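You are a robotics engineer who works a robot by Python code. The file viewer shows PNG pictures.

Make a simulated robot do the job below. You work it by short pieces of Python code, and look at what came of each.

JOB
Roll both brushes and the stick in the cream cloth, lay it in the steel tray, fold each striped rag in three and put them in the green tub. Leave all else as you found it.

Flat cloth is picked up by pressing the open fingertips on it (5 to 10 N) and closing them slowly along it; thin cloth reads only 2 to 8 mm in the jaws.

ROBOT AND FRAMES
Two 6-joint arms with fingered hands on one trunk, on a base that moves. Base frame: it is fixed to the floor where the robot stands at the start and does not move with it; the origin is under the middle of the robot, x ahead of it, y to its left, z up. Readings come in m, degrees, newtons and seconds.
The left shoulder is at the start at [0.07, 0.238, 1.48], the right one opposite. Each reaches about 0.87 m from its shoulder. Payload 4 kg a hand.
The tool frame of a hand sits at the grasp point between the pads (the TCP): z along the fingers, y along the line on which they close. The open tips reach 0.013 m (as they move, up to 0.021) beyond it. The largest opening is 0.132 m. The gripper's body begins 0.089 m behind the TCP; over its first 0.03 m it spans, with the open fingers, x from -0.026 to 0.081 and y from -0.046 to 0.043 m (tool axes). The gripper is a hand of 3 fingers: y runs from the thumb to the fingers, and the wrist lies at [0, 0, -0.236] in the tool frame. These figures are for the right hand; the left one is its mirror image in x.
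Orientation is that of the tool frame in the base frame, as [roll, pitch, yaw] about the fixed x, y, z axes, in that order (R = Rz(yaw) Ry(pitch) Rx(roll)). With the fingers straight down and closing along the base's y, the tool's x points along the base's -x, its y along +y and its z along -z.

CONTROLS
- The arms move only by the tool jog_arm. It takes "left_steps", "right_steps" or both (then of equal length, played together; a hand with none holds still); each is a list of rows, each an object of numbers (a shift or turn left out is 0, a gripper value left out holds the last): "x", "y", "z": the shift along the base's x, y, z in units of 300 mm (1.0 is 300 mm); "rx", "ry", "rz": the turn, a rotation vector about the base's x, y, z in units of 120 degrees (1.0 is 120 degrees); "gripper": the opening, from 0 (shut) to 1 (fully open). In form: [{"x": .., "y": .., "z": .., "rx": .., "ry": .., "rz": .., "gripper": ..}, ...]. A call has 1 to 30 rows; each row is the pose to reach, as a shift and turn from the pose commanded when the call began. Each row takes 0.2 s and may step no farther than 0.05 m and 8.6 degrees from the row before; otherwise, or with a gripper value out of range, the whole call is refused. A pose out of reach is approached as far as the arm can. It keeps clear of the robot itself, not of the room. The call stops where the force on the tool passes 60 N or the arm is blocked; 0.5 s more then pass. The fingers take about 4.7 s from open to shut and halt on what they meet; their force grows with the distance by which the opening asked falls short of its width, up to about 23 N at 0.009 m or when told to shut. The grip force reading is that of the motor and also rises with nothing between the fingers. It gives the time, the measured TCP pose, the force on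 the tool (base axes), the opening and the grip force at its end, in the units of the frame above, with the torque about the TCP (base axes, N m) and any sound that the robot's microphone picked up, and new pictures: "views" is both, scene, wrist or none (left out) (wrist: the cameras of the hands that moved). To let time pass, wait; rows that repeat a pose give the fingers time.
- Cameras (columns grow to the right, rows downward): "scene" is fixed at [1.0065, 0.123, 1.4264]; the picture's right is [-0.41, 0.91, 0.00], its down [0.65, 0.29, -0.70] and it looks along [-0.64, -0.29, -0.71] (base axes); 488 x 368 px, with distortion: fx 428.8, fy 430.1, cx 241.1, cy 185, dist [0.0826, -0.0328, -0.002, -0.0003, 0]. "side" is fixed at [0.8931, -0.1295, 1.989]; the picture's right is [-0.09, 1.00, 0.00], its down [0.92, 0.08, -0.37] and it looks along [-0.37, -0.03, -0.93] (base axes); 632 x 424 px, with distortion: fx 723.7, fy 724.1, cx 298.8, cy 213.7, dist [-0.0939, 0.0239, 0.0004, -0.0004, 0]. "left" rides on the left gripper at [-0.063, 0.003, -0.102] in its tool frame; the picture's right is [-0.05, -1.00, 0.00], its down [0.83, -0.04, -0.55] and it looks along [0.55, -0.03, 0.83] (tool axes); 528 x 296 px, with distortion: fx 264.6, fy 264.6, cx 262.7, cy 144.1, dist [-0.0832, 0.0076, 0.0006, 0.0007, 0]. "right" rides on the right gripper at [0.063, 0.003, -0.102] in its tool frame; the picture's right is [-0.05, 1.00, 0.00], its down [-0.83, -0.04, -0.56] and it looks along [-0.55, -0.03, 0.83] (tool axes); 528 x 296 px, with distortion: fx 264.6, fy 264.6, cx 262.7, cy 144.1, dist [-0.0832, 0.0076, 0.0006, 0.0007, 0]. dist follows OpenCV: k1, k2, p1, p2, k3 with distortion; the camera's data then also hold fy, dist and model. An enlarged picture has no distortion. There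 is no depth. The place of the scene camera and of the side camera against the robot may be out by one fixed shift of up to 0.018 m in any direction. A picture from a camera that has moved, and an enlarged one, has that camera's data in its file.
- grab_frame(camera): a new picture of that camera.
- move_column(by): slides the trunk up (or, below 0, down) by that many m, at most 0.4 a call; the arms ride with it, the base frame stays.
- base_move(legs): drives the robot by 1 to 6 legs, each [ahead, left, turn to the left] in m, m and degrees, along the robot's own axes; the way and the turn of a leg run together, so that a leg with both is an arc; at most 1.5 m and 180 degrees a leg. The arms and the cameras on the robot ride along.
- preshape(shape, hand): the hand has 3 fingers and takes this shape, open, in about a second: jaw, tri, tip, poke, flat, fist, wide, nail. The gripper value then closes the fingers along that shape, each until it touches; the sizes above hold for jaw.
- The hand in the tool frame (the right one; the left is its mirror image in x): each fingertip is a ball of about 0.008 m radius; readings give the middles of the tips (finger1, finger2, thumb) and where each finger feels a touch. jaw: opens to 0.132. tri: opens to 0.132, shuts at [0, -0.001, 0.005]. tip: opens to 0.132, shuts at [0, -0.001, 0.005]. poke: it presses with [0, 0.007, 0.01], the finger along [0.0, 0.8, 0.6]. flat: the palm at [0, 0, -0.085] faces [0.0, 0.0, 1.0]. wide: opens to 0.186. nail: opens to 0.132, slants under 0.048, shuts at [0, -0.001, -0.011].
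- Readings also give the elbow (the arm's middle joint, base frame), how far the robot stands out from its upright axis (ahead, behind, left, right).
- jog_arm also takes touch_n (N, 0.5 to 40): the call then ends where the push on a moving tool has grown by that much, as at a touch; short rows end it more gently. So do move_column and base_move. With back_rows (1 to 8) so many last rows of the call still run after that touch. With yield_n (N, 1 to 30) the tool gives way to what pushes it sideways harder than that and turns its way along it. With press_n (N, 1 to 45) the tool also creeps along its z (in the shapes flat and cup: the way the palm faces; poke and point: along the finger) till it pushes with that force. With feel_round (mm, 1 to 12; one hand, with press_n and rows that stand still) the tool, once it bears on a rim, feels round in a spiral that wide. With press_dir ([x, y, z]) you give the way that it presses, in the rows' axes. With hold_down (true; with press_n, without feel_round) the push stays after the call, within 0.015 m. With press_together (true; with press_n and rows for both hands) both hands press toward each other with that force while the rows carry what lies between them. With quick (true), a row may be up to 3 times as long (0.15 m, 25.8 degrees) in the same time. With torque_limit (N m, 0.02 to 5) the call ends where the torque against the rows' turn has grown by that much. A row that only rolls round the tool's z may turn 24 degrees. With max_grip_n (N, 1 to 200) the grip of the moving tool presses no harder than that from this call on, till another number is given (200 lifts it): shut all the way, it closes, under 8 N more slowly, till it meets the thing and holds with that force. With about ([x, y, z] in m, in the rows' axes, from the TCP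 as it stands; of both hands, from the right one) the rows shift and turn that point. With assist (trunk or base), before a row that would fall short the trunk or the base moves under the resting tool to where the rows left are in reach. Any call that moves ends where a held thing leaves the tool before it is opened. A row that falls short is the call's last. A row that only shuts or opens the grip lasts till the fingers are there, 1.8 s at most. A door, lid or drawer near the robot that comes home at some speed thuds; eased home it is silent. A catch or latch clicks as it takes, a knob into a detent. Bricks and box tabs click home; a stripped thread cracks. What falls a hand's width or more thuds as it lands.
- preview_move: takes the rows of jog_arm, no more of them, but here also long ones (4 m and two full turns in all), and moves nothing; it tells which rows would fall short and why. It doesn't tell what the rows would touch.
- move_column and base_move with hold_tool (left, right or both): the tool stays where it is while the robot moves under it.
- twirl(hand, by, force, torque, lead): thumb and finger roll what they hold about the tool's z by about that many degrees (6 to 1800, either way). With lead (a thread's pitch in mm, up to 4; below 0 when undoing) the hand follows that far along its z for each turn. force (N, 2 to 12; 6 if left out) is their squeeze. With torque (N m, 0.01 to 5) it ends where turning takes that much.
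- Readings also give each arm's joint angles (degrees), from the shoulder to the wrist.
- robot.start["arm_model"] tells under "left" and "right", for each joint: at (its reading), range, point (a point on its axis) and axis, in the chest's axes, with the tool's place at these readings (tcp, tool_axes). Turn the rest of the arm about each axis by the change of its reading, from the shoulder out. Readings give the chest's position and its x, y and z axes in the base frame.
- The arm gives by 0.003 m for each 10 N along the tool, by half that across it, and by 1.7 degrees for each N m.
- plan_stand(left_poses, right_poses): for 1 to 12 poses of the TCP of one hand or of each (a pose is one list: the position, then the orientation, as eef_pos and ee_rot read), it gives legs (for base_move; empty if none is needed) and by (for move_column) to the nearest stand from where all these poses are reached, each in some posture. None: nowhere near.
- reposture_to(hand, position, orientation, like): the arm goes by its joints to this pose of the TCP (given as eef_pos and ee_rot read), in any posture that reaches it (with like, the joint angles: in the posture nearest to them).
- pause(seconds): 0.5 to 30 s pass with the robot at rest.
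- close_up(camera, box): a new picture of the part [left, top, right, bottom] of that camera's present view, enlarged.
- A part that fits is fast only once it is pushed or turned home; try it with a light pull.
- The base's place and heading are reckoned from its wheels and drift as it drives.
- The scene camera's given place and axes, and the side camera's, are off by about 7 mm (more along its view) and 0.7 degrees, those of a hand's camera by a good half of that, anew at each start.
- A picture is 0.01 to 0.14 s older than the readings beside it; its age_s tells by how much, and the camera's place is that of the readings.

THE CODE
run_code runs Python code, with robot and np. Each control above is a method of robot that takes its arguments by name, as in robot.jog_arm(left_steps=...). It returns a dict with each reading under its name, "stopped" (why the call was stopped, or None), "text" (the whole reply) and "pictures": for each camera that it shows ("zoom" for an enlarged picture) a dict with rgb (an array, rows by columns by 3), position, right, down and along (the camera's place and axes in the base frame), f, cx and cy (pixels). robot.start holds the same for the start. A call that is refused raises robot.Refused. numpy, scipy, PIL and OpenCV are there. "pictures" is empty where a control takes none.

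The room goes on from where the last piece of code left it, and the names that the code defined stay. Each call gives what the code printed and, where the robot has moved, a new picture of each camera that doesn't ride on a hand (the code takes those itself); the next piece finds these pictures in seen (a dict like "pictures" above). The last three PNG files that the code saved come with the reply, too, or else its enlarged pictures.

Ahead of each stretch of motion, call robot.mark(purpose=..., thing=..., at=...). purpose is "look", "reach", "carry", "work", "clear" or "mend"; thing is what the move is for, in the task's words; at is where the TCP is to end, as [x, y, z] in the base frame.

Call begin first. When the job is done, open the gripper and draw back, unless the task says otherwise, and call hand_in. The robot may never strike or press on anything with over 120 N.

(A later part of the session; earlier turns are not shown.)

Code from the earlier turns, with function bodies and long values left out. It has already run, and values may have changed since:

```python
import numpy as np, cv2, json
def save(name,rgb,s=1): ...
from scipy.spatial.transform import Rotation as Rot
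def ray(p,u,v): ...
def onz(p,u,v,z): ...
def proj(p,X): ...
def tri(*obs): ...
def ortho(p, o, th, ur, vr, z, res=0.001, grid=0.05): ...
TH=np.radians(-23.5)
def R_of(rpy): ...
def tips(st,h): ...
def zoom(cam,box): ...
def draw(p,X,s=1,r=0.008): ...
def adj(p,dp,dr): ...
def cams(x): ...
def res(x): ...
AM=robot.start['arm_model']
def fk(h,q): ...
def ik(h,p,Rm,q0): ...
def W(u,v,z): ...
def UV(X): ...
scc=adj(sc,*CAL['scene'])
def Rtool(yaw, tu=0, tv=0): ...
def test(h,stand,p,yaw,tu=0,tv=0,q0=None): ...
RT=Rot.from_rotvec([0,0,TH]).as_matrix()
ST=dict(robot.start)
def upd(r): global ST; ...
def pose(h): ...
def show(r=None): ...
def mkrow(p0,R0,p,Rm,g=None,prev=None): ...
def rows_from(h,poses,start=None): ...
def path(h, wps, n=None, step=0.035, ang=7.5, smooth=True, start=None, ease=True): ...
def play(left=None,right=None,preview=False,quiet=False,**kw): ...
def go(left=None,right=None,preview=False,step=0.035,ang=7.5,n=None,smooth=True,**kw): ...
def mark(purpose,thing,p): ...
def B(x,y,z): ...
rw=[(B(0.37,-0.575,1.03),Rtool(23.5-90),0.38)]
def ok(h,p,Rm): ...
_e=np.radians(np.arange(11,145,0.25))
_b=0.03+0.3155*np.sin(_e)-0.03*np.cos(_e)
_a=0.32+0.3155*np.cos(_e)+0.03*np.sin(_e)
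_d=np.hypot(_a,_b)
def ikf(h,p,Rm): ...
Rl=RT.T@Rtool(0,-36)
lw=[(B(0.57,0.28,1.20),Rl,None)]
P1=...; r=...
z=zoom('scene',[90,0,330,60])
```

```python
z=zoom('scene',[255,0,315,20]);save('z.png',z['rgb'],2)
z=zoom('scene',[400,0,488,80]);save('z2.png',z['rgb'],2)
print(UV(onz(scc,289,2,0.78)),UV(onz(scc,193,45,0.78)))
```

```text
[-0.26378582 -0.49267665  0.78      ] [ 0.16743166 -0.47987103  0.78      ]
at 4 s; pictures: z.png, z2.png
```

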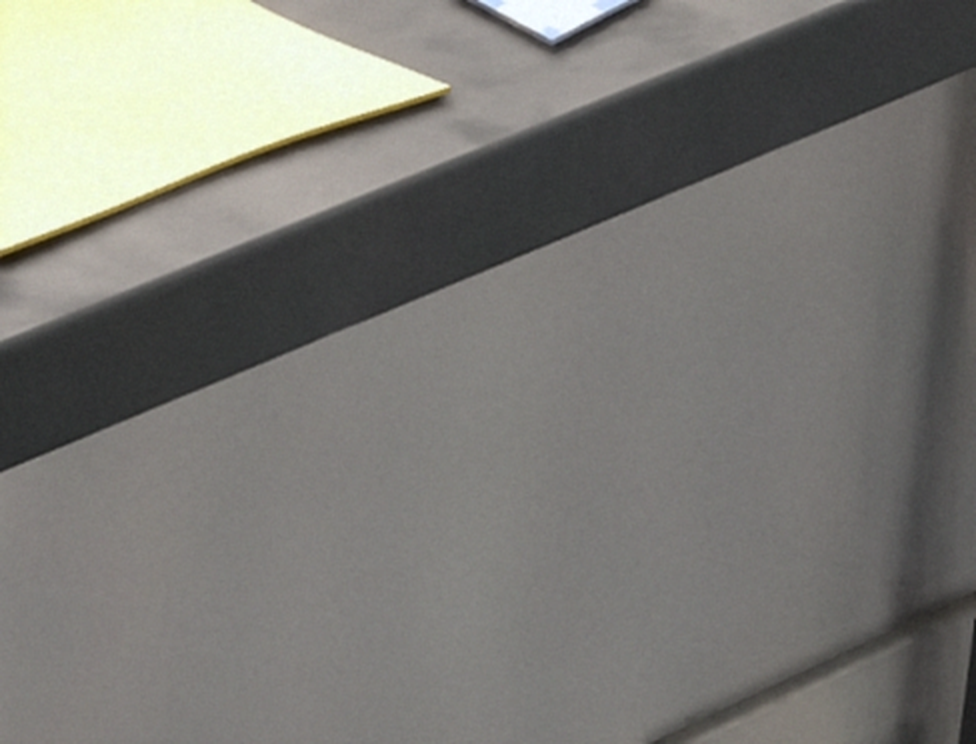

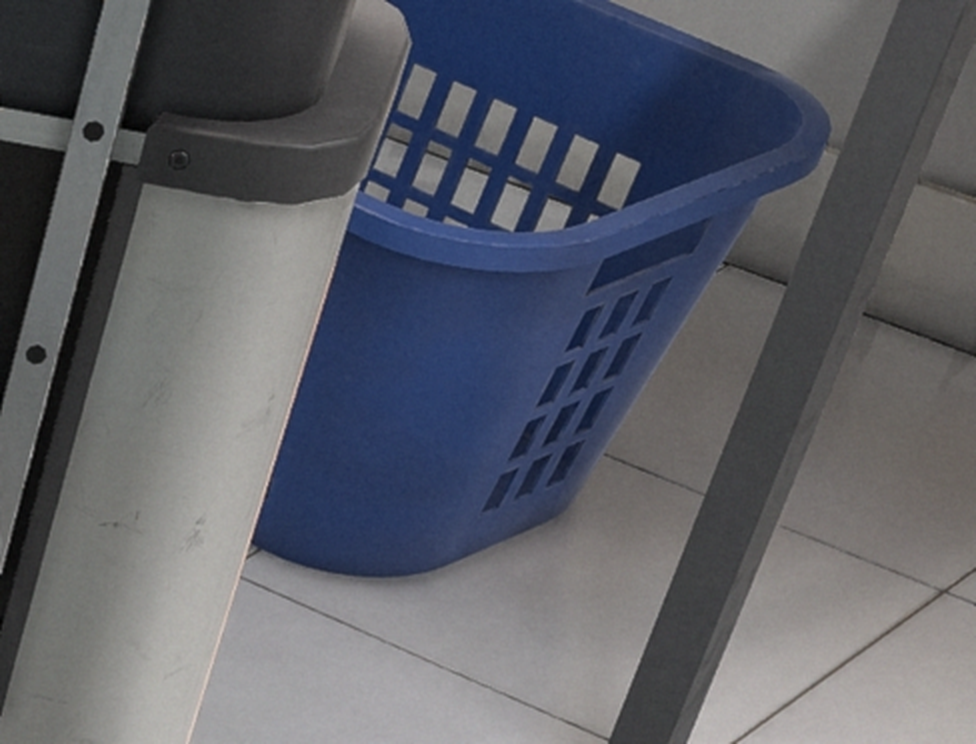

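```python
def margin(h,stand,p,Rm):
    u,v,hd,z=stand;Rb=Rot.from_rotvec([0,0,np.radians(hd)]).as_matrix()
    pp=Rb.T@(np.array(p)-[u,v,z]);RR=Rb.T@Rm
    s=1 if h=='left' else -1
    d=np.linalg.norm(pp-0.236*RR[:,2]-np.array([0.0667,0.002+s*0.2377,0]))
    r=ikf(h,pp,RR)
    if r is None: return (0.630-d)
    return min(0.630-d,(r[1]+23)*0.007,(115-r[3])*0.004,(144-r[2])*0.004)
def best(items,us,vs,hs,zs,k=6):
    out=[]
    for u in us:
        for v in vs:
            for hd in hs:
                for z in zs:
                    m=1
                    for h,p,Rm in items:
                        m=min(m,margin(h,(u,v,hd,z),p,Rm))
                        if m<-0.03: break
                    out.append((round(float(m),3),round(u,3),round(v,3),hd,round(z,3)))
    out.sort(reverse=True);return [tuple(map(float,o)) for o in out[:k]]
D=Rtool(-90)
items=[('right',p,D) for p in[(0.445,-0.11,0.79),(0.557,-0.10,0.79),(0.59,0.128,0.79),(0.495,0.365,0.79),(0.495,0.365,0.86),(0.517,0.365,0.79)]]
for hs in([0],[-10],[10],[20]):
    print(best(items,np.arange(0,0.16,0.02),np.arange(0.3,0.6,0.02),hs,np.arange(1.25,1.42,0.03),3))
```

```text
[(0.014, 0.14, 0.54, 0.0, 1.31), (0.013, 0.1, 0.52, 0.0, 1.31), (0.012, 0.12, 0.54, 0.0, 1.31)]
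[(-0.018, 0.14, 0.58, -10.0, 1.28), (-0.02, 0.12, 0.58, -10.0, 1.25), (-0.022, 0.14, 0.58, -10.0, 1.31)]
[(0.041, 0.14, 0.48, 10.0, 1.37), (0.034, 0.12, 0.48, 10.0, 1.34), (0.034, 0.08, 0.46, 10.0, 1.34)]
[(0.057, 0.14, 0.44, 20.0, 1.37), (0.056, 0.12, 0.42, 20.0, 1.4), (0.055, 0.1, 0.4, 20.0, 1.4)]
at 4 s; pictures: none, as the robot has not moved
```

```python
b=best(items,[0.06,0.08],np.arange(0.3,0.5,0.01),[23.5],np.arange(1.30,1.46,0.02),4);print(b)
u,v=b[0][1:3];zc=b[0][4]
tgt=W(u,v,0);print(tgt)
mark('reach','green brush',(0.445,-0.11,0.79))
r=upd(robot.base_move(legs=[[float(tgt[0]+0.0017),float(tgt[1]-0.0014),0]]));show(r)
pl=robot.grab_frame(camera='left')['pictures']['left'];P2=pl
r=upd(robot.move_column(by=zc-1.48));show(r)
pr=robot.grab_frame(camera='right')['pictures']['right']
save('l.png',pl['rgb'],2);save('r.png',pr['rgb'],2)
save('o1.png',ortho(pl,[0,0],TH,(0.25,1.1),(-0.1,1.3),0.778,res=0.0012))
```

```text
[(0.062, 0.08, 0.37, 23.5, 1.4), (0.06, 0.06, 0.35, 23.5, 1.4), (0.059, 0.06, 0.36, 23.5, 1.38), (0.058, 0.08, 0.38, 23.5, 1.38)]
[0.22090196 0.3074123  0.        ]
left uvz [0.4863 0.8644 1.2008] z [ 0.54  0.24 -0.81] y [-0.4   0.91  0.  ] open 0.1318 gf 0.1 F [ 1.  -0.3  0.6] q [16.3, 13.8, 0.0, 119.9, 13.1, -99.1, 96.7]
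right uvz [6.5420e-01 9.0000e-04 1.0302e+00] z [-0. -0. -1.] y [ 0.91  0.41 -0.  ] open 0.0493 gf 0.1 F [-0.2  0.1  0. ] q [-15.6, 69.7, 0.0, 88.6, 70.0, -73.9, -1.5]
t 6.7 stopped None chest [0.085 0.375 1.48 ] base [0.2246, 0.3123, 0.7]
left uvz [0.4864 0.8635 1.1223] z [ 0.54  0.24 -0.81] y [-0.41  0.91  0.  ] open 0.1318 gf 0.0 F [1.3 0.  0.5] q [16.4, 13.8, 0.0, 119.9, 13.1, -99.2, 96.7]
right uvz [ 6.535e-01 -2.000e-04  9.503e-01] z [-0. -0. -1.] y [ 0.91  0.41 -0.  ] open 0.0493 gf 0.2 F [-0.3 -0.  -0.2] q [-15.7, 69.8, 0.0, 88.7, 70.1, -73.8, -1.3]
t 8.2 stopped None chest [0.084 0.374 1.4  ] base [0.2246, 0.3123, 0.7]
at 8 s; pictures: scene, side, l.png, r.png, o1.png
```

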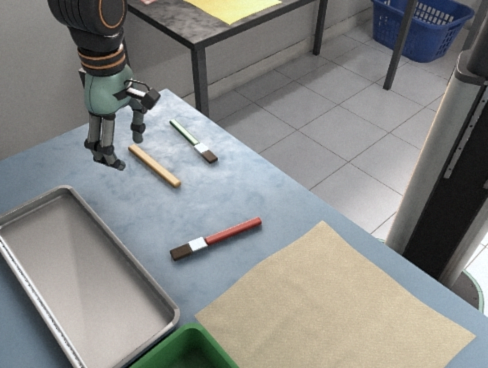

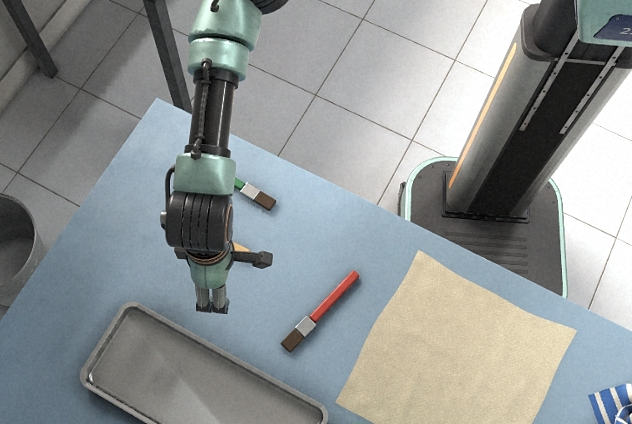

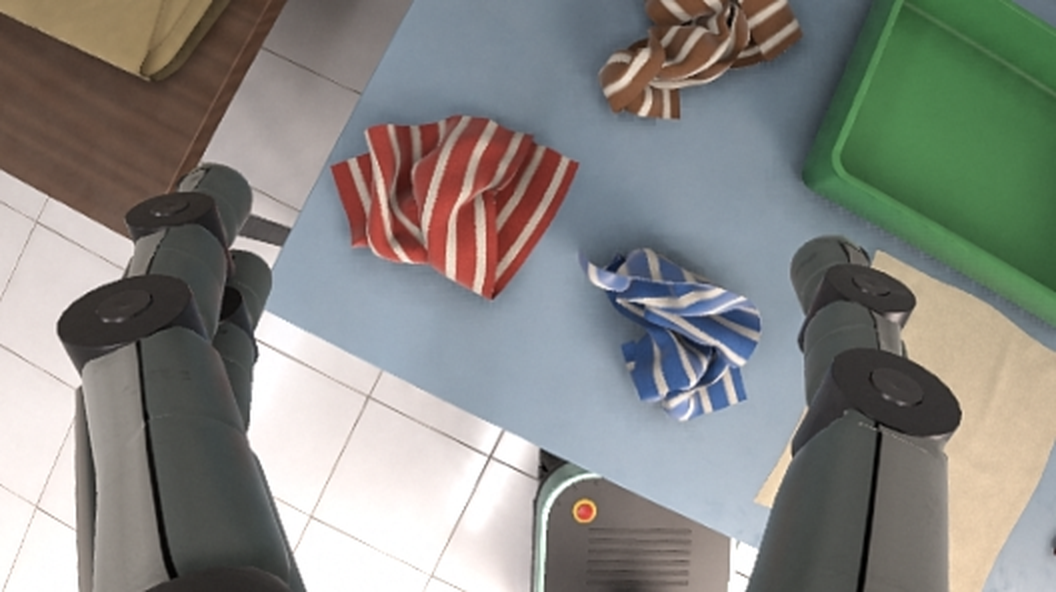

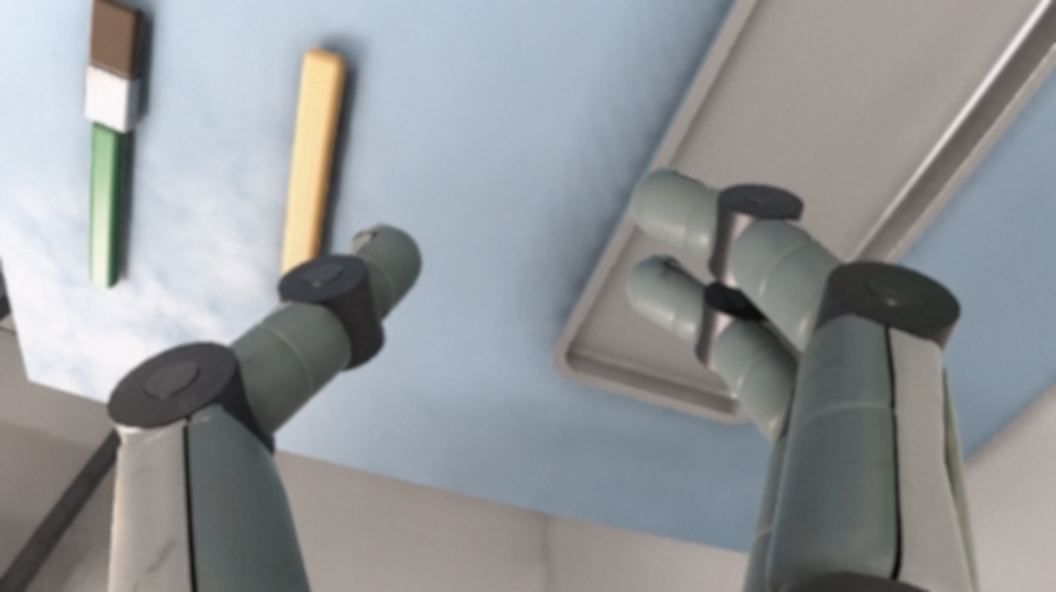

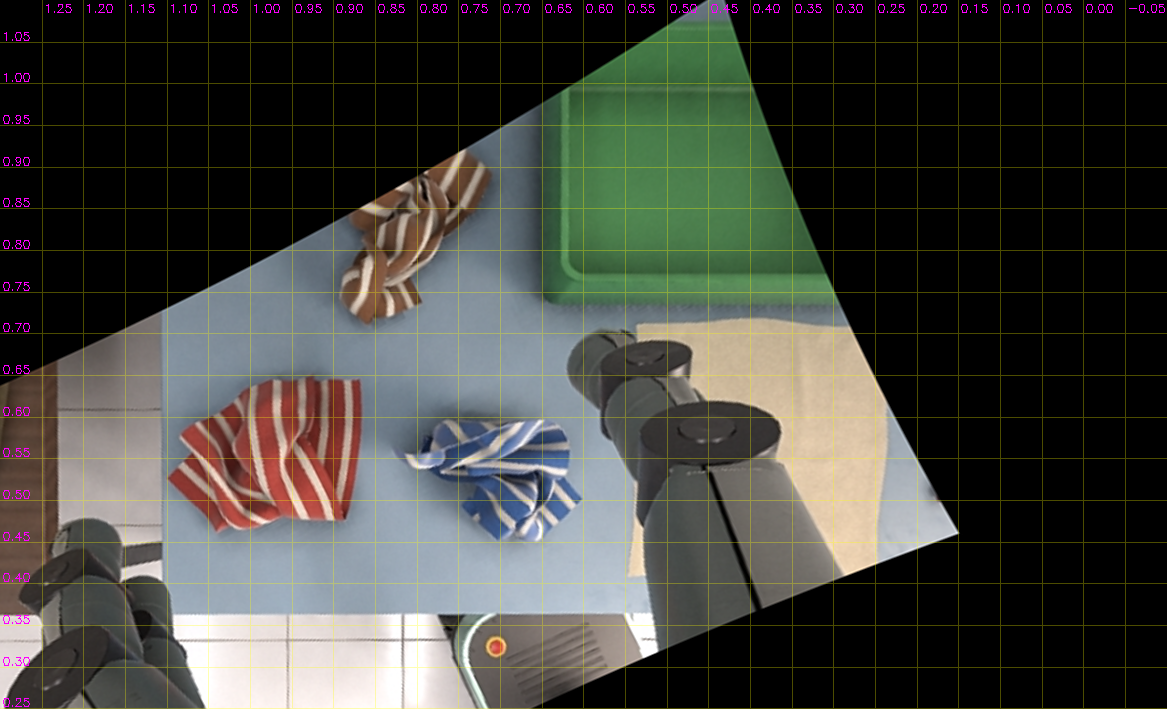

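```python
ZL0={'blue':zoom('left',[280,110,400,220]),'red':zoom('left',[155,45,300,155]),'brown':zoom('left',[290,0,410,70])}
pr0=pr
mark('reach','green brush',(0.445,-0.105,0.792))
r=go(right=[((0.447,-0.105,0.875),Rtool(-95),0.28)],views='wrist')
pr=r['pictures']['right']
save('r.png',pr['rgb'],2)
save('o1.png',np.vstack([ortho(pr0,[0,0],TH,(0.35,0.62),(-0.36,0.05),0.79,res=0.0005),ortho(pr,[0,0],TH,(0.35,0.62),(-0.36,0.05),0.79,res=0.0005)]))
print(ST['right_fingertips'])
```

```text
left uvz [0.4858 0.8622 1.122 ] z [ 0.54  0.24 -0.81] y [-0.41  0.91  0.  ] open 0.1318 gf 0.0 F [ 1.6 -0.4  0.1] q [16.4, 13.7, 0.0, 120.0, 13.1, -99.3, 96.7]
right uvz [ 0.6223 -0.0162  0.9372] z [-0. -0. -1.] y [ 0.94  0.34 -0.  ] open 0.0366 gf 0.0 F [-0.2 -0.1 -0.1] q [-41.2, 90.9, 0.0, 92.3, 88.7, -48.8, 7.4]
t 9.4 stopped None chest [0.084 0.373 1.399] base [0.2246, 0.3123, 0.7]
  | right hand out of reach, approached as far as the arm can: row 2 (row 2: the arm can't take that pose from this posture; short by 0.015 m and 2.0 degrees)
  | right joints allow a turn about the tool's z of: [160.0, -180.0]
[[0.0123, 0.026, 0.0057], [-0.0113, 0.0264, 0.0053], [0.0003, -0.0271, 0.0041]]
at 9 s; pictures: scene, side, r.png, o1.png
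```

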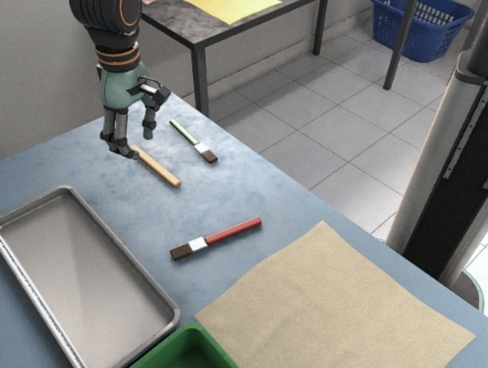

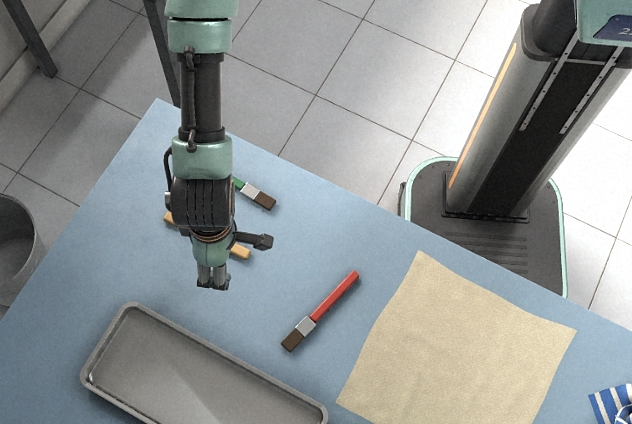

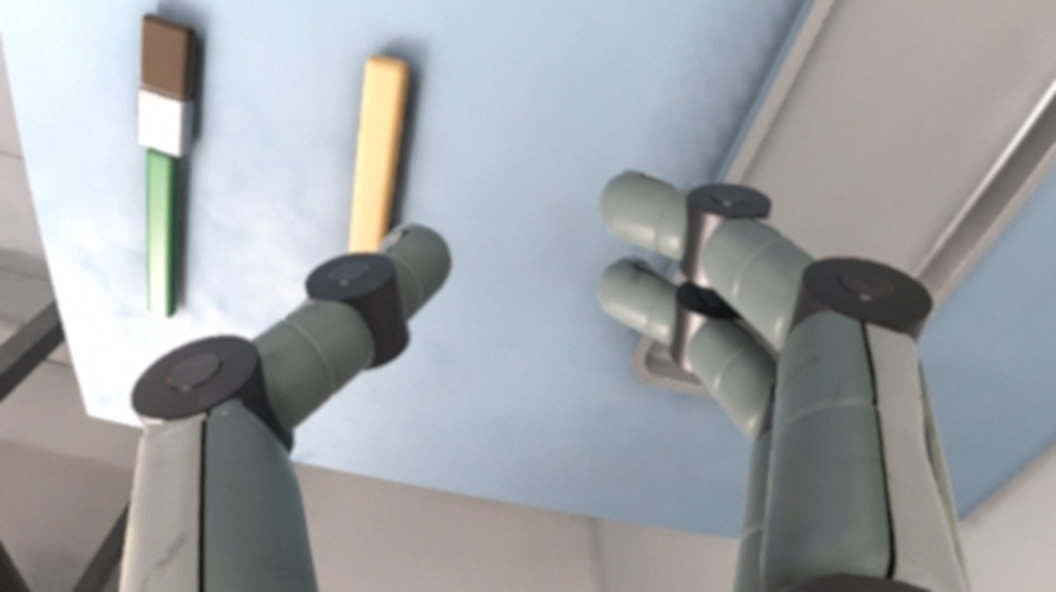

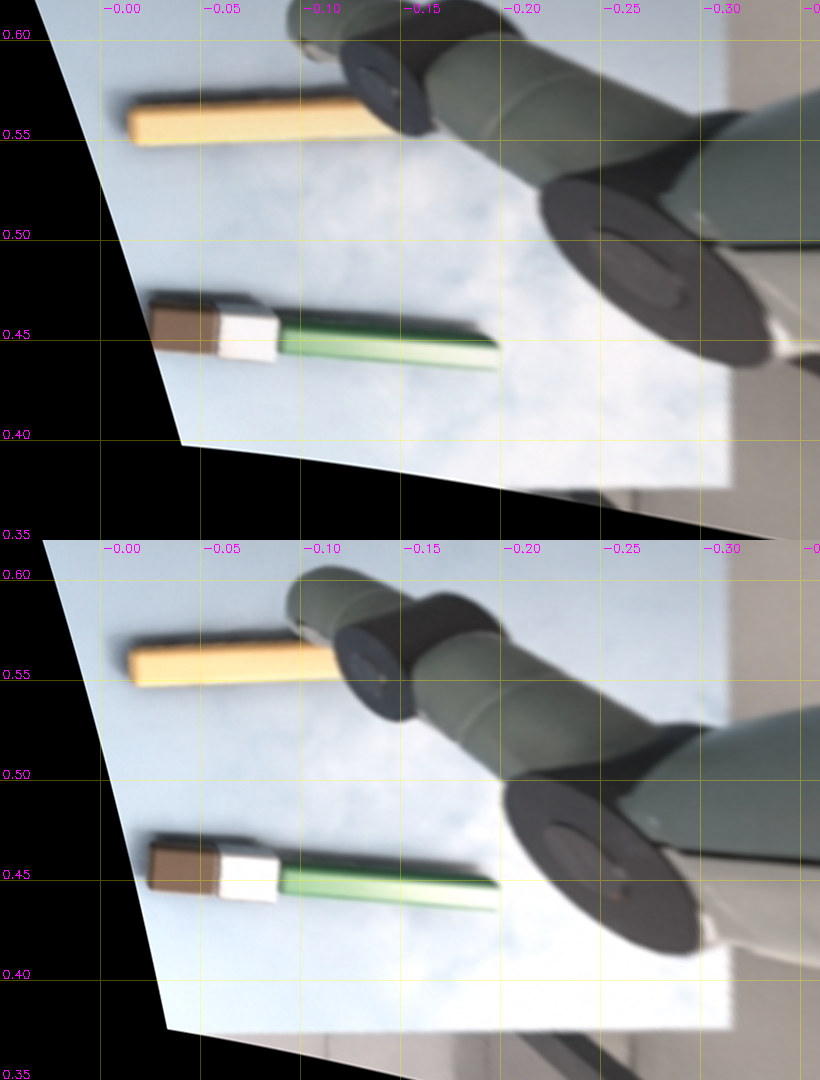

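```python
def margins(h,stand,p,Rm):
    u,v,hd,z=stand;Rb=Rot.from_rotvec([0,0,np.radians(hd)]).as_matrix()
    pp=Rb.T@(np.array(p)-[u,v,z]);RR=Rb.T@Rm
    s=1 if h=='left' else -1
    w=pp-0.236*RR[:,2]-np.array([0.0667,0.002+s*0.2377,0]);d=np.linalg.norm(w)
    if d>0.634: return {'far':0.630-d}
    e=np.interp(-d,-_d,_e);b=np.interp(e,_e,_b);ring=np.hypot(w[0],w[2])-b-0.008
    if ring<-0.008: return {'ring':ring}
    r=ikf(h,pp,RR)
    return {'far':0.630-d,'ring':ring,'abd':(r[1]+23)*0.007,'wrist':(115-r[3])*0.004,'elbow':(144-r[2])*0.004,'sh':(r[0]+66)*0.004}
def margin(h,stand,p,Rm): return min(margins(h,stand,p,Rm).values())
def stand():
    c=UV(ST['chest position']);return (c[0],c[1],ST['robot x, y, heading'][2]+23.5,c[2])
def chk(h,poses,sd_=None):
    sd_=stand() if sd_ is None else sd_
    ms=[margins(h,sd_,p[0],p[1]) for p in poses];i=int(np.argmin([min(m.values()) for m in ms]))
    k=min(ms[i],key=ms[i].get);return round(float(ms[i][k]),3),k,i
S=stand();print(S)
for z in(1.40,1.43,1.46,1.48):
    print(z,[chk('right',[(p,D)],S[:3]+(z,)) for p in [(0.445,-0.1,0.79),(0.445,-0.1,0.85),(0.557,-0.10,0.79),(0.557,-0.1,0.85),(0.495,0.365,0.79),(0.517,0.365,0.79),(0.495,0.365,0.86),(0.622,-0.016,0.937)]])
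r=go(right=[((0.60,-0.02,0.86),Rtool(-75),None),((0.50,-0.07,0.815),Rtool(-90),None)],preview=True)
print(r.keys())
```

```text
(np.float64(0.08389857740515244), np.float64(0.37331739674088543), 24.2, np.float64(1.3992))
1.4 [(0.032, 'ring', 0), (-0.034, 'ring', 0), (0.063, 'far', 0), (0.016, 'ring', 0), (0.09, 'abd', 0), (0.104, 'abd', 0), (0.071, 'abd', 0), (-0.006, 'ring', 0)]
1.43 [(0.071, 'ring', 0), (-0.011, 'sh', 0), (0.043, 'far', 0), (0.054, 'ring', 0), (0.097, 'abd', 0), (0.109, 'far', 0), (0.08, 'abd', 0), (0.017, 'ring', 0)]
1.46 [(0.072, 'far', 0), (0.032, 'ring', 0), (0.022, 'far', 0), (0.063, 'far', 0), (0.096, 'far', 0), (0.085, 'far', 0), (0.088, 'abd', 0), (0.044, 'ring', 0)]
1.48 [(0.056, 'far', 0), (0.057, 'ring', 0), (0.008, 'far', 0), (0.05, 'far', 0), (0.08, 'far', 0), (0.069, 'far', 0), (0.093, 'abd', 0), (0.063, 'ring', 0)]
every row is in reach
right fingertips at the last pose, as now bent (base frame): [[0.458, -0.262, 0.812], [0.448, -0.284, 0.812], [0.404, -0.252, 0.813]]
dict_keys(['stopped', 'text', 'every row is in reach', 'right fingertips at the last pose, as now bent (base frame)', 'pictures'])
at 9 s; pictures: scene, side
```

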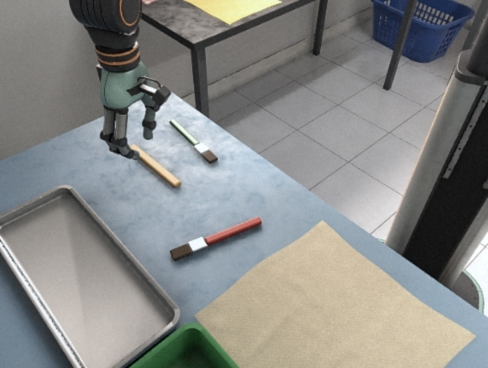

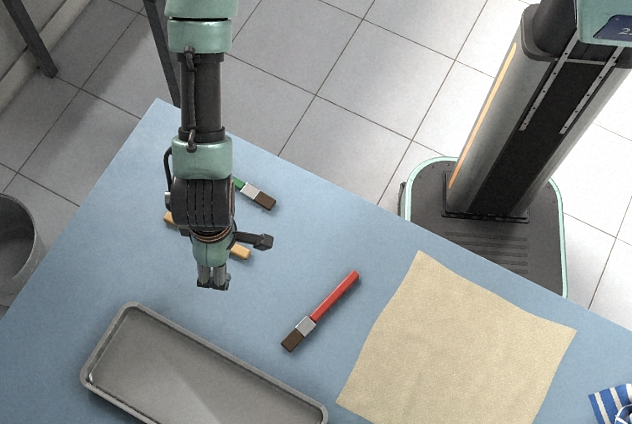

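```python
r=upd(robot.move_column(by=0.055,hold_tool='right'));show(r)
if ST['right_joint angles'][1]<89:
    w=[((0.56,-0.045,0.875),Rtool(-82),None),((0.450,-0.095,0.835),Rtool(-95),0.28)]
    print(chk('right',path('right',w)))
    r=go(right=w,preview=True)
    if 'every row' in r['text']:
        r=go(right=w,views='wrist');pr=r['pictures']['right']
        save('r.png',pr['rgb'],2)
        save('o1.png',ortho(pr,[0,0],TH,(0.38,0.60),(-0.26,0.05),0.79,res=0.0003,grid=0.02))
```

```text
left uvz [0.4863 0.8626 1.1532] z [ 0.54  0.24 -0.81] y [-0.41  0.91  0.  ] open 0.1318 gf 0.0 F [ 1.3 -0.1  0.2] q [16.2, 13.7, 0.0, 120.0, 13.1, -99.1, 96.7]
right uvz [ 0.6221 -0.0163  0.9371] z [-0. -0. -1.] y [ 0.94  0.34 -0.  ] open 0.0372 gf 0.0 F [0.1 0.  0. ] q [-65.4, 111.4, 0.0, 87.8, 115.5, -25.6, -0.5]
t 10.8 stopped None chest [0.085 0.374 1.433] base [0.2245, 0.3123, 0.7]
  | right hand out of reach, approached as far as the arm can: row 1
at 11 s; pictures: scene, side
```

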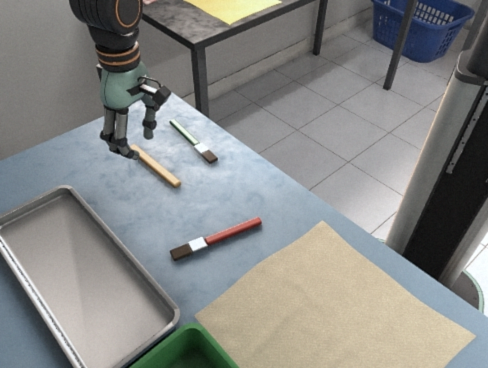

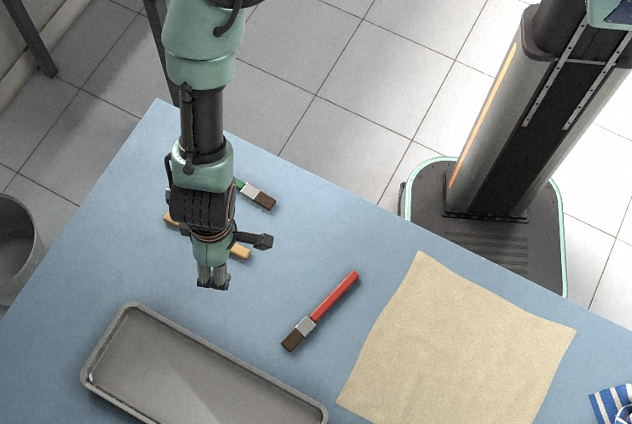

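```python
def chest_T():
    return RT.T@np.array(ST['chest position']),RT.T@np.array(ST['chest axes']).T
def ikw(h,p,Rm,q0):
    c,A=chest_T();return ik(h,A.T@(np.array(p)-c),A.T@Rm,q0)
def repost(h,p,Rm,like):
    rpy=Rot.from_matrix(RT@Rm).as_euler('xyz',degrees=True)
    r=upd(robot.reposture_to(hand=h,position=[float(x) for x in RT@np.array(p)],orientation=[float(x) for x in rpy],like=[float(x) for x in like]));show(r);return r
mark('mend','green brush',(0.47,-0.07,0.865))
r=upd(robot.move_column(by=0.025));show(r)
p=(0.47,-0.07,0.865)
q,e=ikw('right',p,Rtool(-95),[-20,50,0,85,50,-70,20]);print(q,e)
c,A=chest_T();q0=np.array(ST['right_joint angles'])
tr_=np.array([c+A@fk('right',q0+(q-q0)*t)[0] for t in np.linspace(0,1,11)]);print(tr_.round(3))
if e<1e-3 and tr_[:,2].min()>0.84:
    repost('right',p,Rtool(-95),q)
    pr=robot.grab_frame(camera='right')['pictures']['right']
    save('r.png',pr['rgb'],2)
    save('o1.png',ortho(pr,[0,0],TH,(0.38,0.60),(-0.26,0.05),0.79,res=0.0003,grid=0.02))
```

```text
left uvz [0.4868 0.8633 1.178 ] z [ 0.54  0.24 -0.81] y [-0.41  0.91  0.  ] open 0.1318 gf 0.1 F [ 1.  -0.2  0.5] q [16.3, 13.8, 0.0, 119.8, 13.1, -99.2, 96.7]
right uvz [ 0.6222 -0.0159  0.9621] z [-0. -0. -1.] y [ 0.94  0.34 -0.  ] open 0.0372 gf 0.1 F [-0.1  0.4  0.1] q [-65.0, 111.1, 0.0, 87.9, 114.8, -25.9, 0.0]
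t 11.8 stopped None chest [0.085 0.374 1.457] base [0.2245, 0.3123, 0.7]
[-52.22709902  67.42708984   0.          89.39875479  68.17283902
 -37.54592149  28.09997016] 1.2182202900190265e-12
[[ 0.62  -0.016  0.964]
 [ 0.607 -0.031  0.958]
 [ 0.593 -0.044  0.951]
 [ 0.578 -0.054  0.943]
 [ 0.562 -0.063  0.934]
 [ 0.547 -0.07   0.924]
 [ 0.531 -0.074  0.914]
 [ 0.515 -0.077  0.902]
 [ 0.5   -0.077  0.89 ]
 [ 0.485 -0.074  0.878]
 [ 0.47  -0.07   0.865]]
left uvz [0.4861 0.863  1.1789] z [ 0.54  0.24 -0.81] y [-0.41  0.91  0.  ] open 0.1318 gf 0.1 F [ 1.2 -0.1  0.3] q [16.3, 13.7, 0.0, 119.7, 13.1, -99.1, 96.7]
right uvz [ 0.4697 -0.0701  0.8655] z [-0.  0. -1.] y [ 1.   -0.09 -0.  ] open 0.0372 gf 0.0 F [0.  0.2 0.1] q [-52.9, 67.9, 0.0, 89.8, 68.3, -37.1, 28.7]
t 14.7 stopped None chest [0.084 0.374 1.458] base [0.2245, 0.3123, 0.7]
at 15 s; pictures: scene, side, r.png, o1.png
```

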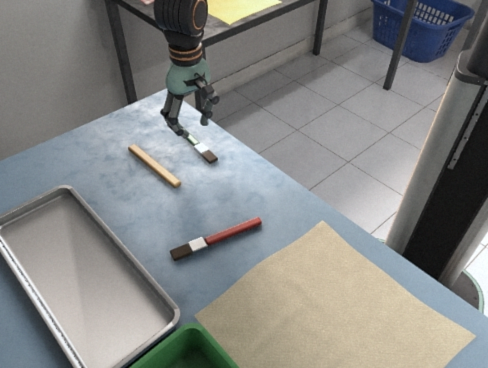

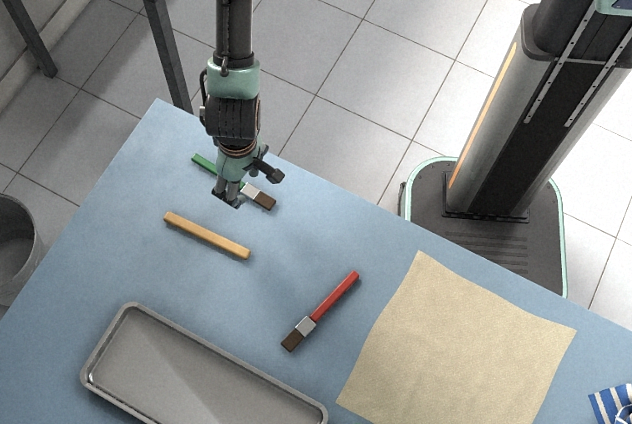

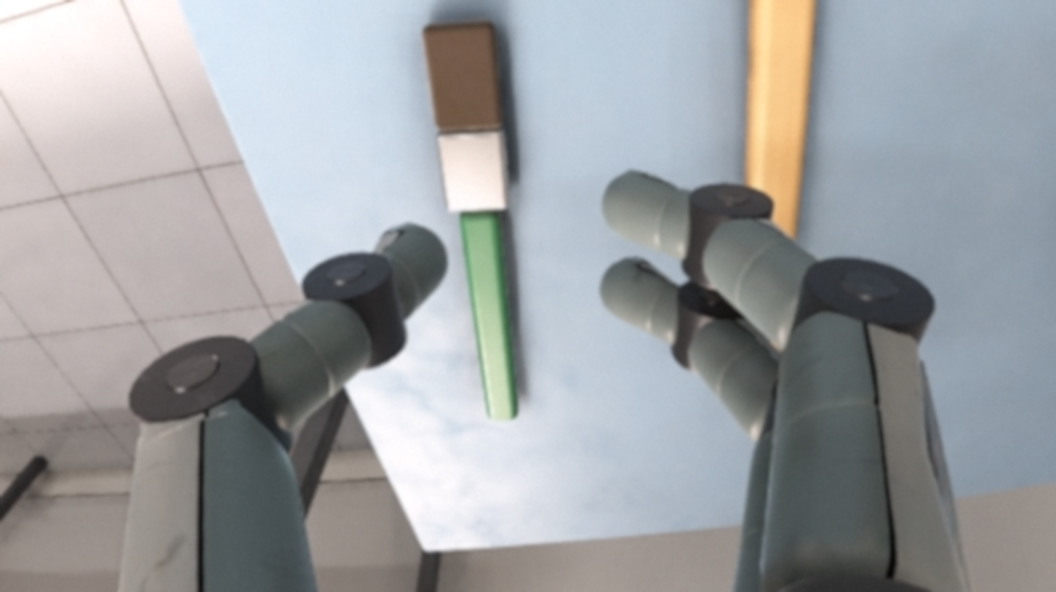

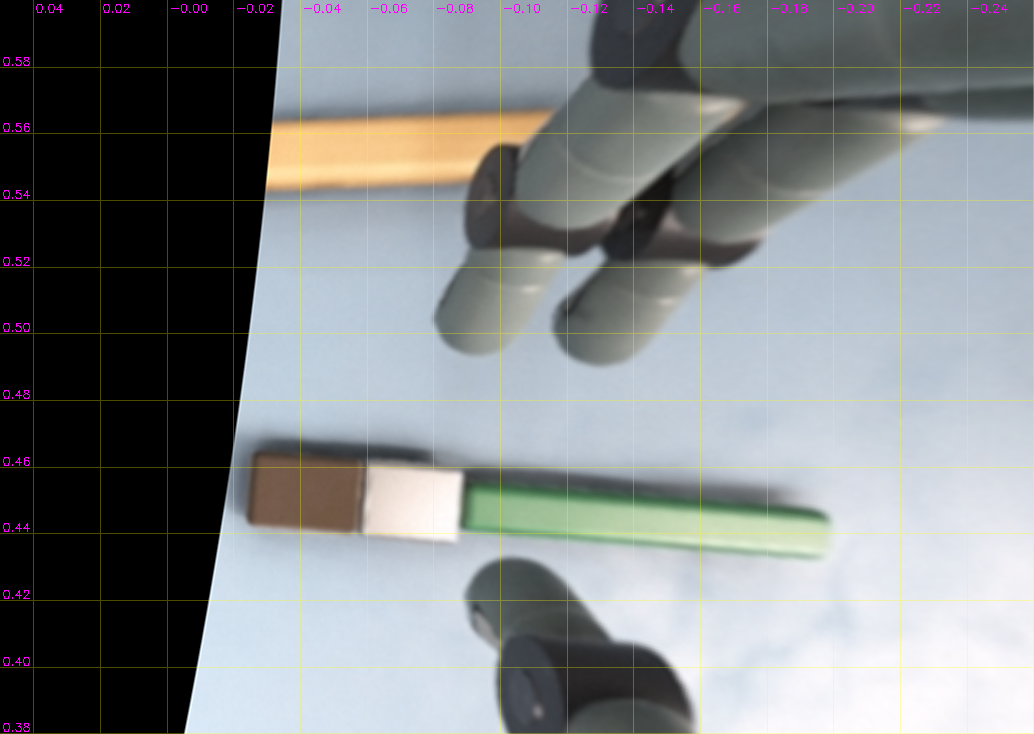

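```python
mark('reach','green brush',(0.4455,-0.114,0.792))
Rg=Rtool(-94.3)
w=[((0.4455,-0.114,0.825),Rg,None),((0.4455,-0.114,0.803),Rg,None)]
print(chk('right',path('right',w)))
go(right=w,quiet=True)
def down(h,z,touch=2,g=None,dz=0.004,xy=None,quiet=False):
    p,Rm=pose(h);n=max(1,int(np.ceil((p[2]-z)/dz)))
    t=np.array([p[0],p[1],z]) if xy is None else np.array([xy[0],xy[1],z])
    return play(**{h:[(p+(t-p)*(i+1)/n,Rm,g) for i in range(n)]},touch_n=touch,quiet=quiet)
r=down('right',0.782,2,dz=0.003)
print(r['text'])
```

```text
(0.028, 'ring', 0)
left uvz [0.4862 0.8633 1.1786] z [ 0.54  0.24 -0.81] y [-0.41  0.91  0.  ] open 0.1318 gf 0.1 F [ 1.2 -0.2  0.1] q [16.4, 13.7, 0.0, 119.6, 13.0, -99.0, 96.6]
right uvz [ 0.4455 -0.1139  0.7944] z [-0. -0. -1.] y [ 1.   -0.08 -0.  ] open 0.0378 gf 0.2 F [0.  0.  0.5] q [-38.3, 50.2, 0.0, 69.0, 67.6, -40.5, 3.7]
t 17.4 stopped stopped in row 5 (right hand): the force on the tool changed by as much as was asked; the commanded pose now lies on the row's line, as far along as the tool got chest [0.083 0.374 1.458] base [0.2245, 0.3123, 0.7]
  | right_touch: [-, -, [0.0014, -0.0308, 0.0142]]
  | right joints allow a turn about the tool's z of: [170.0, -170.0]
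  | stopped in row 5 (right hand): the force on the tool changed by as much as was asked; the commanded pose now lies on the row's line, as far along as the tool got
clock: 17.4
left_eef_pos: [0.7901, 0.5978, 1.1786]
left_ee_rot: [179.8, 36.1, -179.7]
left_wrist_force: [1.0, -0.7, 0.1]
left_wrist_torque: [0.1, 0.14, 0.08]
left_opening: 0.1318
left_grasp_force: 0.1
left_shape: jaw
left_fingertips: [[-0.0116, 0.0739, 0.0056], [0.0119, 0.0745, 0.0048], [0.0006, -0.0751, 0.0045]]
left_joint angles: [16.4, 13.7, 0.0, 119.6, 13.0, -99.0, 96.6]
left_elbow: [0.407, 0.626, 1.168]
right_eef_pos: [0.3631, -0.2821, 0.7944]
right_ee_rot: [-180.0, 0.1, 61.9]
right_wrist_force: [0.0, 0.0, 0.5]
right_wrist_torque: [0.01, 0.02, 0.0]
right_opening: 0.0378
right_grasp_force: 0.2
right_shape: jaw
right_fingertips: [[0.0123, 0.026, 0.0057], [-0.0113, 0.0264, 0.0053], [-0.0003, -0.0286, 0.0045]]
right_touch: [-, -, [0.0014, -0.0308, 0.0142]]
right_joint angles: [-38.3, 50.2, 0.0, 69.0, 67.6, -40.5, 3.7]
right_elbow: [0.195, -0.174, 1.279]
right joints allow a turn about the tool's z of: [170.0, -170.0]
trunk travel left (down, up): [-0.904, 0.036]
robot x, y, heading: [0.2245, 0.3123, 0.7]
stands out: [0.59, 0.24, 0.37, 0.64]
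chest position: [0.2254, 0.3093, 1.4576]
chest axes: [[1.0, 0.0094, -0.0012], [-0.0094, 1.0, 0.0009], [0.0012, -0.0009, 1.0]]
stopped in row 5 (right hand): the force on the tool changed by as much as was asked; the commanded pose now lies on the row's line, as far along as the tool got
at 17 s; pictures: scene, side
```

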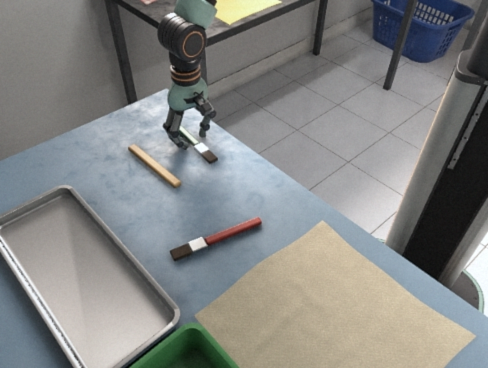

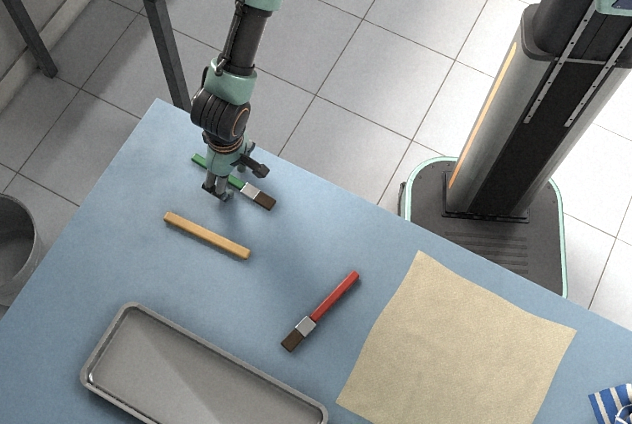

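```python
ZT=0.780
def grip(h,g,n=1,**kw):
    hs=[h] if h!='both' else ['left','right']
    return play(**{k:[(pose(k)[0],pose(k)[1],g)]*n for k in hs},**kw)
p,Rm=pose('right')
r=play(right=[(p+[0,0,0.0006],Rm,0.0)]*5,max_grip_n=12)
print(ST['right_fingertips'],ST.get('right_touch'))
if 0.007<ST['right_opening']<0.017:
    mark('carry','green brush',(0.514,0.38,0.799))
    w=[(p+[0,0,0.03],Rm,None),((0.46,-0.05,0.85),Rm,None),((0.51,0.30,0.86),Rtool(-90),None),((0.514,0.38,0.835),Rtool(-90),None)]
    print(chk('right',path('right',w)))
    r=go(right=w,preview=True)
    if 'every row' in r['text']:
        r=go(right=w,views='wrist');pr=r['pictures']['right']
        save('r.png',pr['rgb'],2)
        save('o1.png',ortho(pr,[0,0],TH,(0.34,0.75),(0.1,0.56),ZT+0.002,res=0.0005,grid=0.02))
```

```text
left uvz [0.4862 0.8633 1.1786] z [ 0.54  0.24 -0.81] y [-0.41  0.91  0.  ] open 0.1318 gf 0.1 F [ 1.2 -0.3  0.1] q [16.4, 13.7, 0.0, 119.6, 13.0, -99.0, 96.6]
right uvz [ 0.4454 -0.1136  0.7948] z [ 0. -0. -1.] y [ 1.   -0.08  0.  ] open 0.0133 gf 12.2 F [-0.   0.1  0.2] q [-38.5, 50.3, 0.0, 69.2, 67.5, -40.4, 4.0]
t 19.7 stopped None chest [0.083 0.374 1.458] base [0.2245, 0.3123, 0.7]
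  | right_touch: [[0.0118, 0.0107, 0.0052], [-0.0124, 0.0101, 0.0052], [-0.0002, -0.006, 0.0038]]
  | right joints allow a turn about the tool's z of: [170.0, -170.0]
[[0.012, 0.0151, 0.0047], [-0.0116, 0.0153, 0.0045], [0.0002, -0.013, 0.004]] [[0.0118, 0.0107, 0.0052], [-0.0124, 0.0101, 0.0052], [-0.0002, -0.006, 0.0038]]
(0.035, 'ring', 3)
every row is in reach
right fingertips at the last pose, as now bent (base frame): [[0.642, 0.148, 0.83], [0.632, 0.126, 0.83], [0.611, 0.148, 0.831]]
left uvz [0.4857 0.8636 1.1787] z [ 0.54  0.24 -0.81] y [-0.41  0.91  0.  ] open 0.1318 gf 0.1 F [ 1.3 -0.1  0.2] q [16.3, 13.7, 0.0, 119.8, 13.0, -99.1, 96.7]
right uvz [0.4675 0.0026 0.8524] z [ 0.   -0.01 -1.  ] y [ 1.   -0.06  0.  ] open 0.0 gf 0.1 F [-0.1  0.1  0.2] q [-43.0, 54.9, 0.0, 96.7, 49.6, -51.1, 35.0]
t 21.1 stopped stopped in row 6 (right hand): the held thing left the tool; the commanded pose is now the measured one chest [0.083 0.374 1.458] base [0.2245, 0.3123, 0.7]
  | right joints allow a turn about the tool's z of: [130.0, -200.0]
  | stopped in row 6 (right hand): the held thing left the tool; the commanded pose is now the measured one
at 21 s; pictures: scene, side, r.png, o1.png
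```

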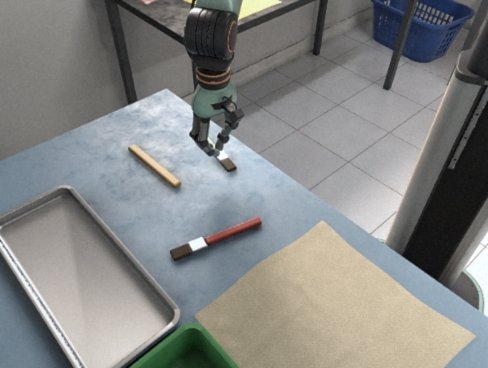

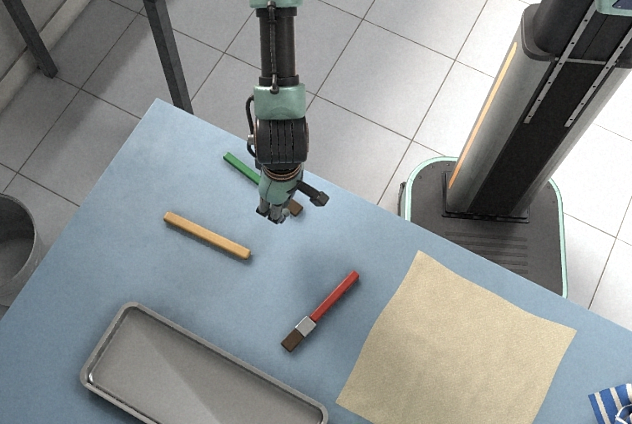

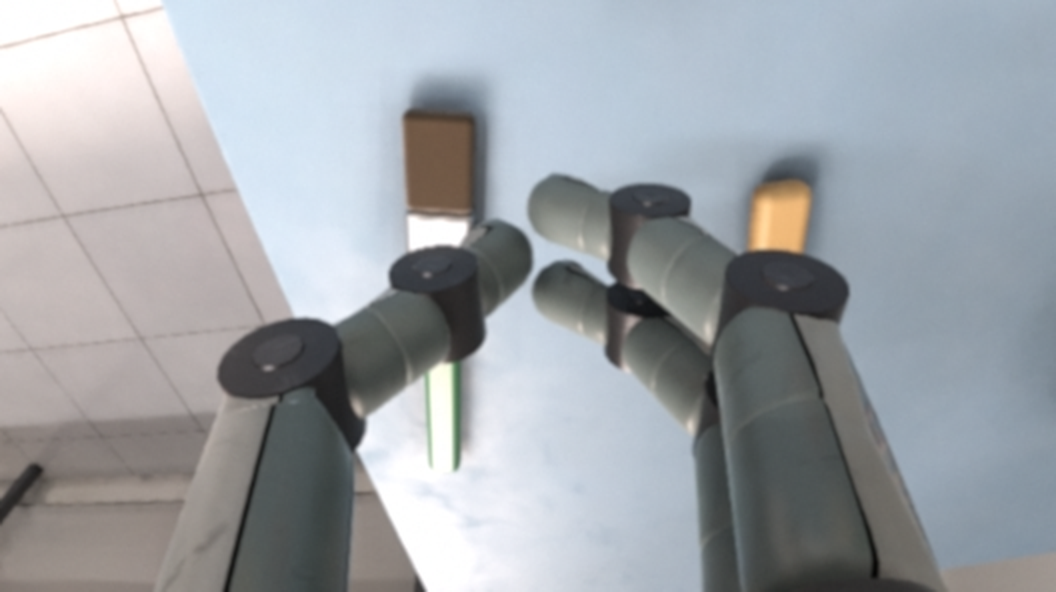

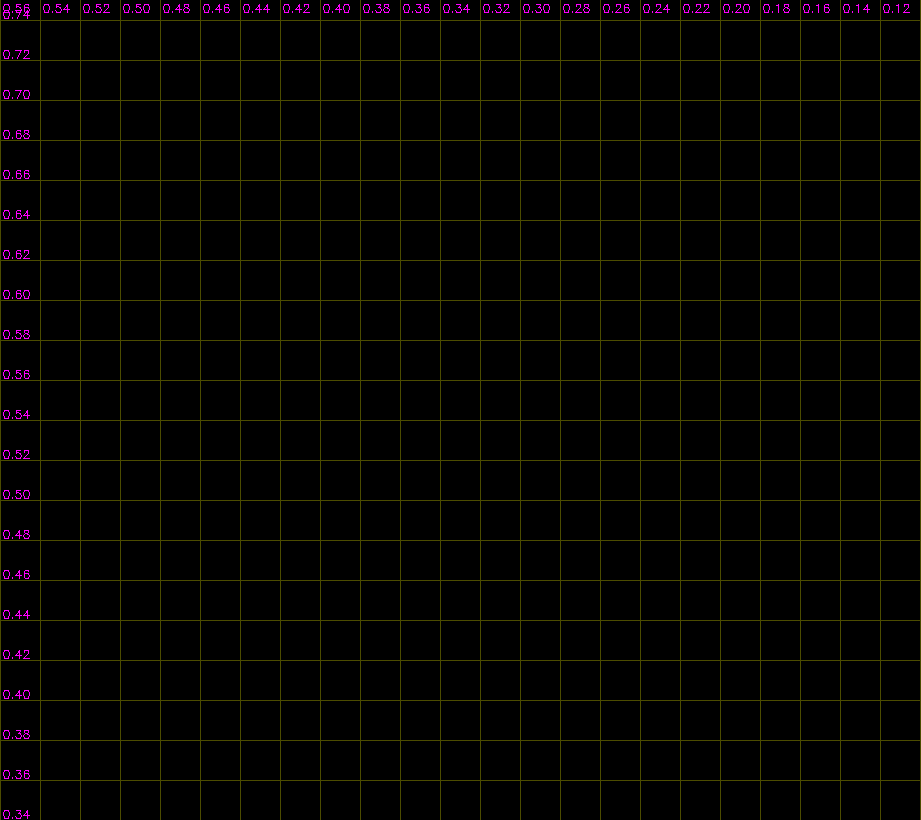

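```python
mark('mend','green brush',(0.43,-0.065,0.79))
save('o1.png',ortho(pr,[0,0],TH,(0.36,0.60),(-0.22,0.08),0.792,res=0.0003,grid=0.02))
r=upd(robot.preshape(shape='nail',hand='right'));show(r);print(ST['right_fingertips'])
pr=robot.grab_frame(camera='right')['pictures']['right']
save('r.png',pr['rgb'],2)
z=zoom('scene',[165,90,265,180]);save('z.png',z['rgb'],2)
```

```text
left uvz [0.486  0.8632 1.1788] z [ 0.54  0.24 -0.81] y [-0.41  0.91  0.  ] open 0.1318 gf 0.1 F [ 1.3 -0.3  0.3] q [16.3, 13.7, 0.0, 119.7, 13.1, -99.1, 96.7]
right uvz [0.4672 0.0024 0.8523] z [ 0.   -0.01 -1.  ] y [ 1.   -0.06  0.  ] open 0.1314 gf 0.1 F [-0.2  0.  -0.1] q [-43.2, 55.0, 0.0, 96.7, 49.8, -51.0, 35.0]
t 22.0 stopped None chest [0.084 0.374 1.458] base [0.2245, 0.3123, 0.7]
[[0.0115, 0.0653, 0.0089], [-0.0121, 0.0706, 0.0065], [-0.0003, -0.0723, 0.0065]]
at 22 s; pictures: scene, side, o1.png, r.png, z.png
```

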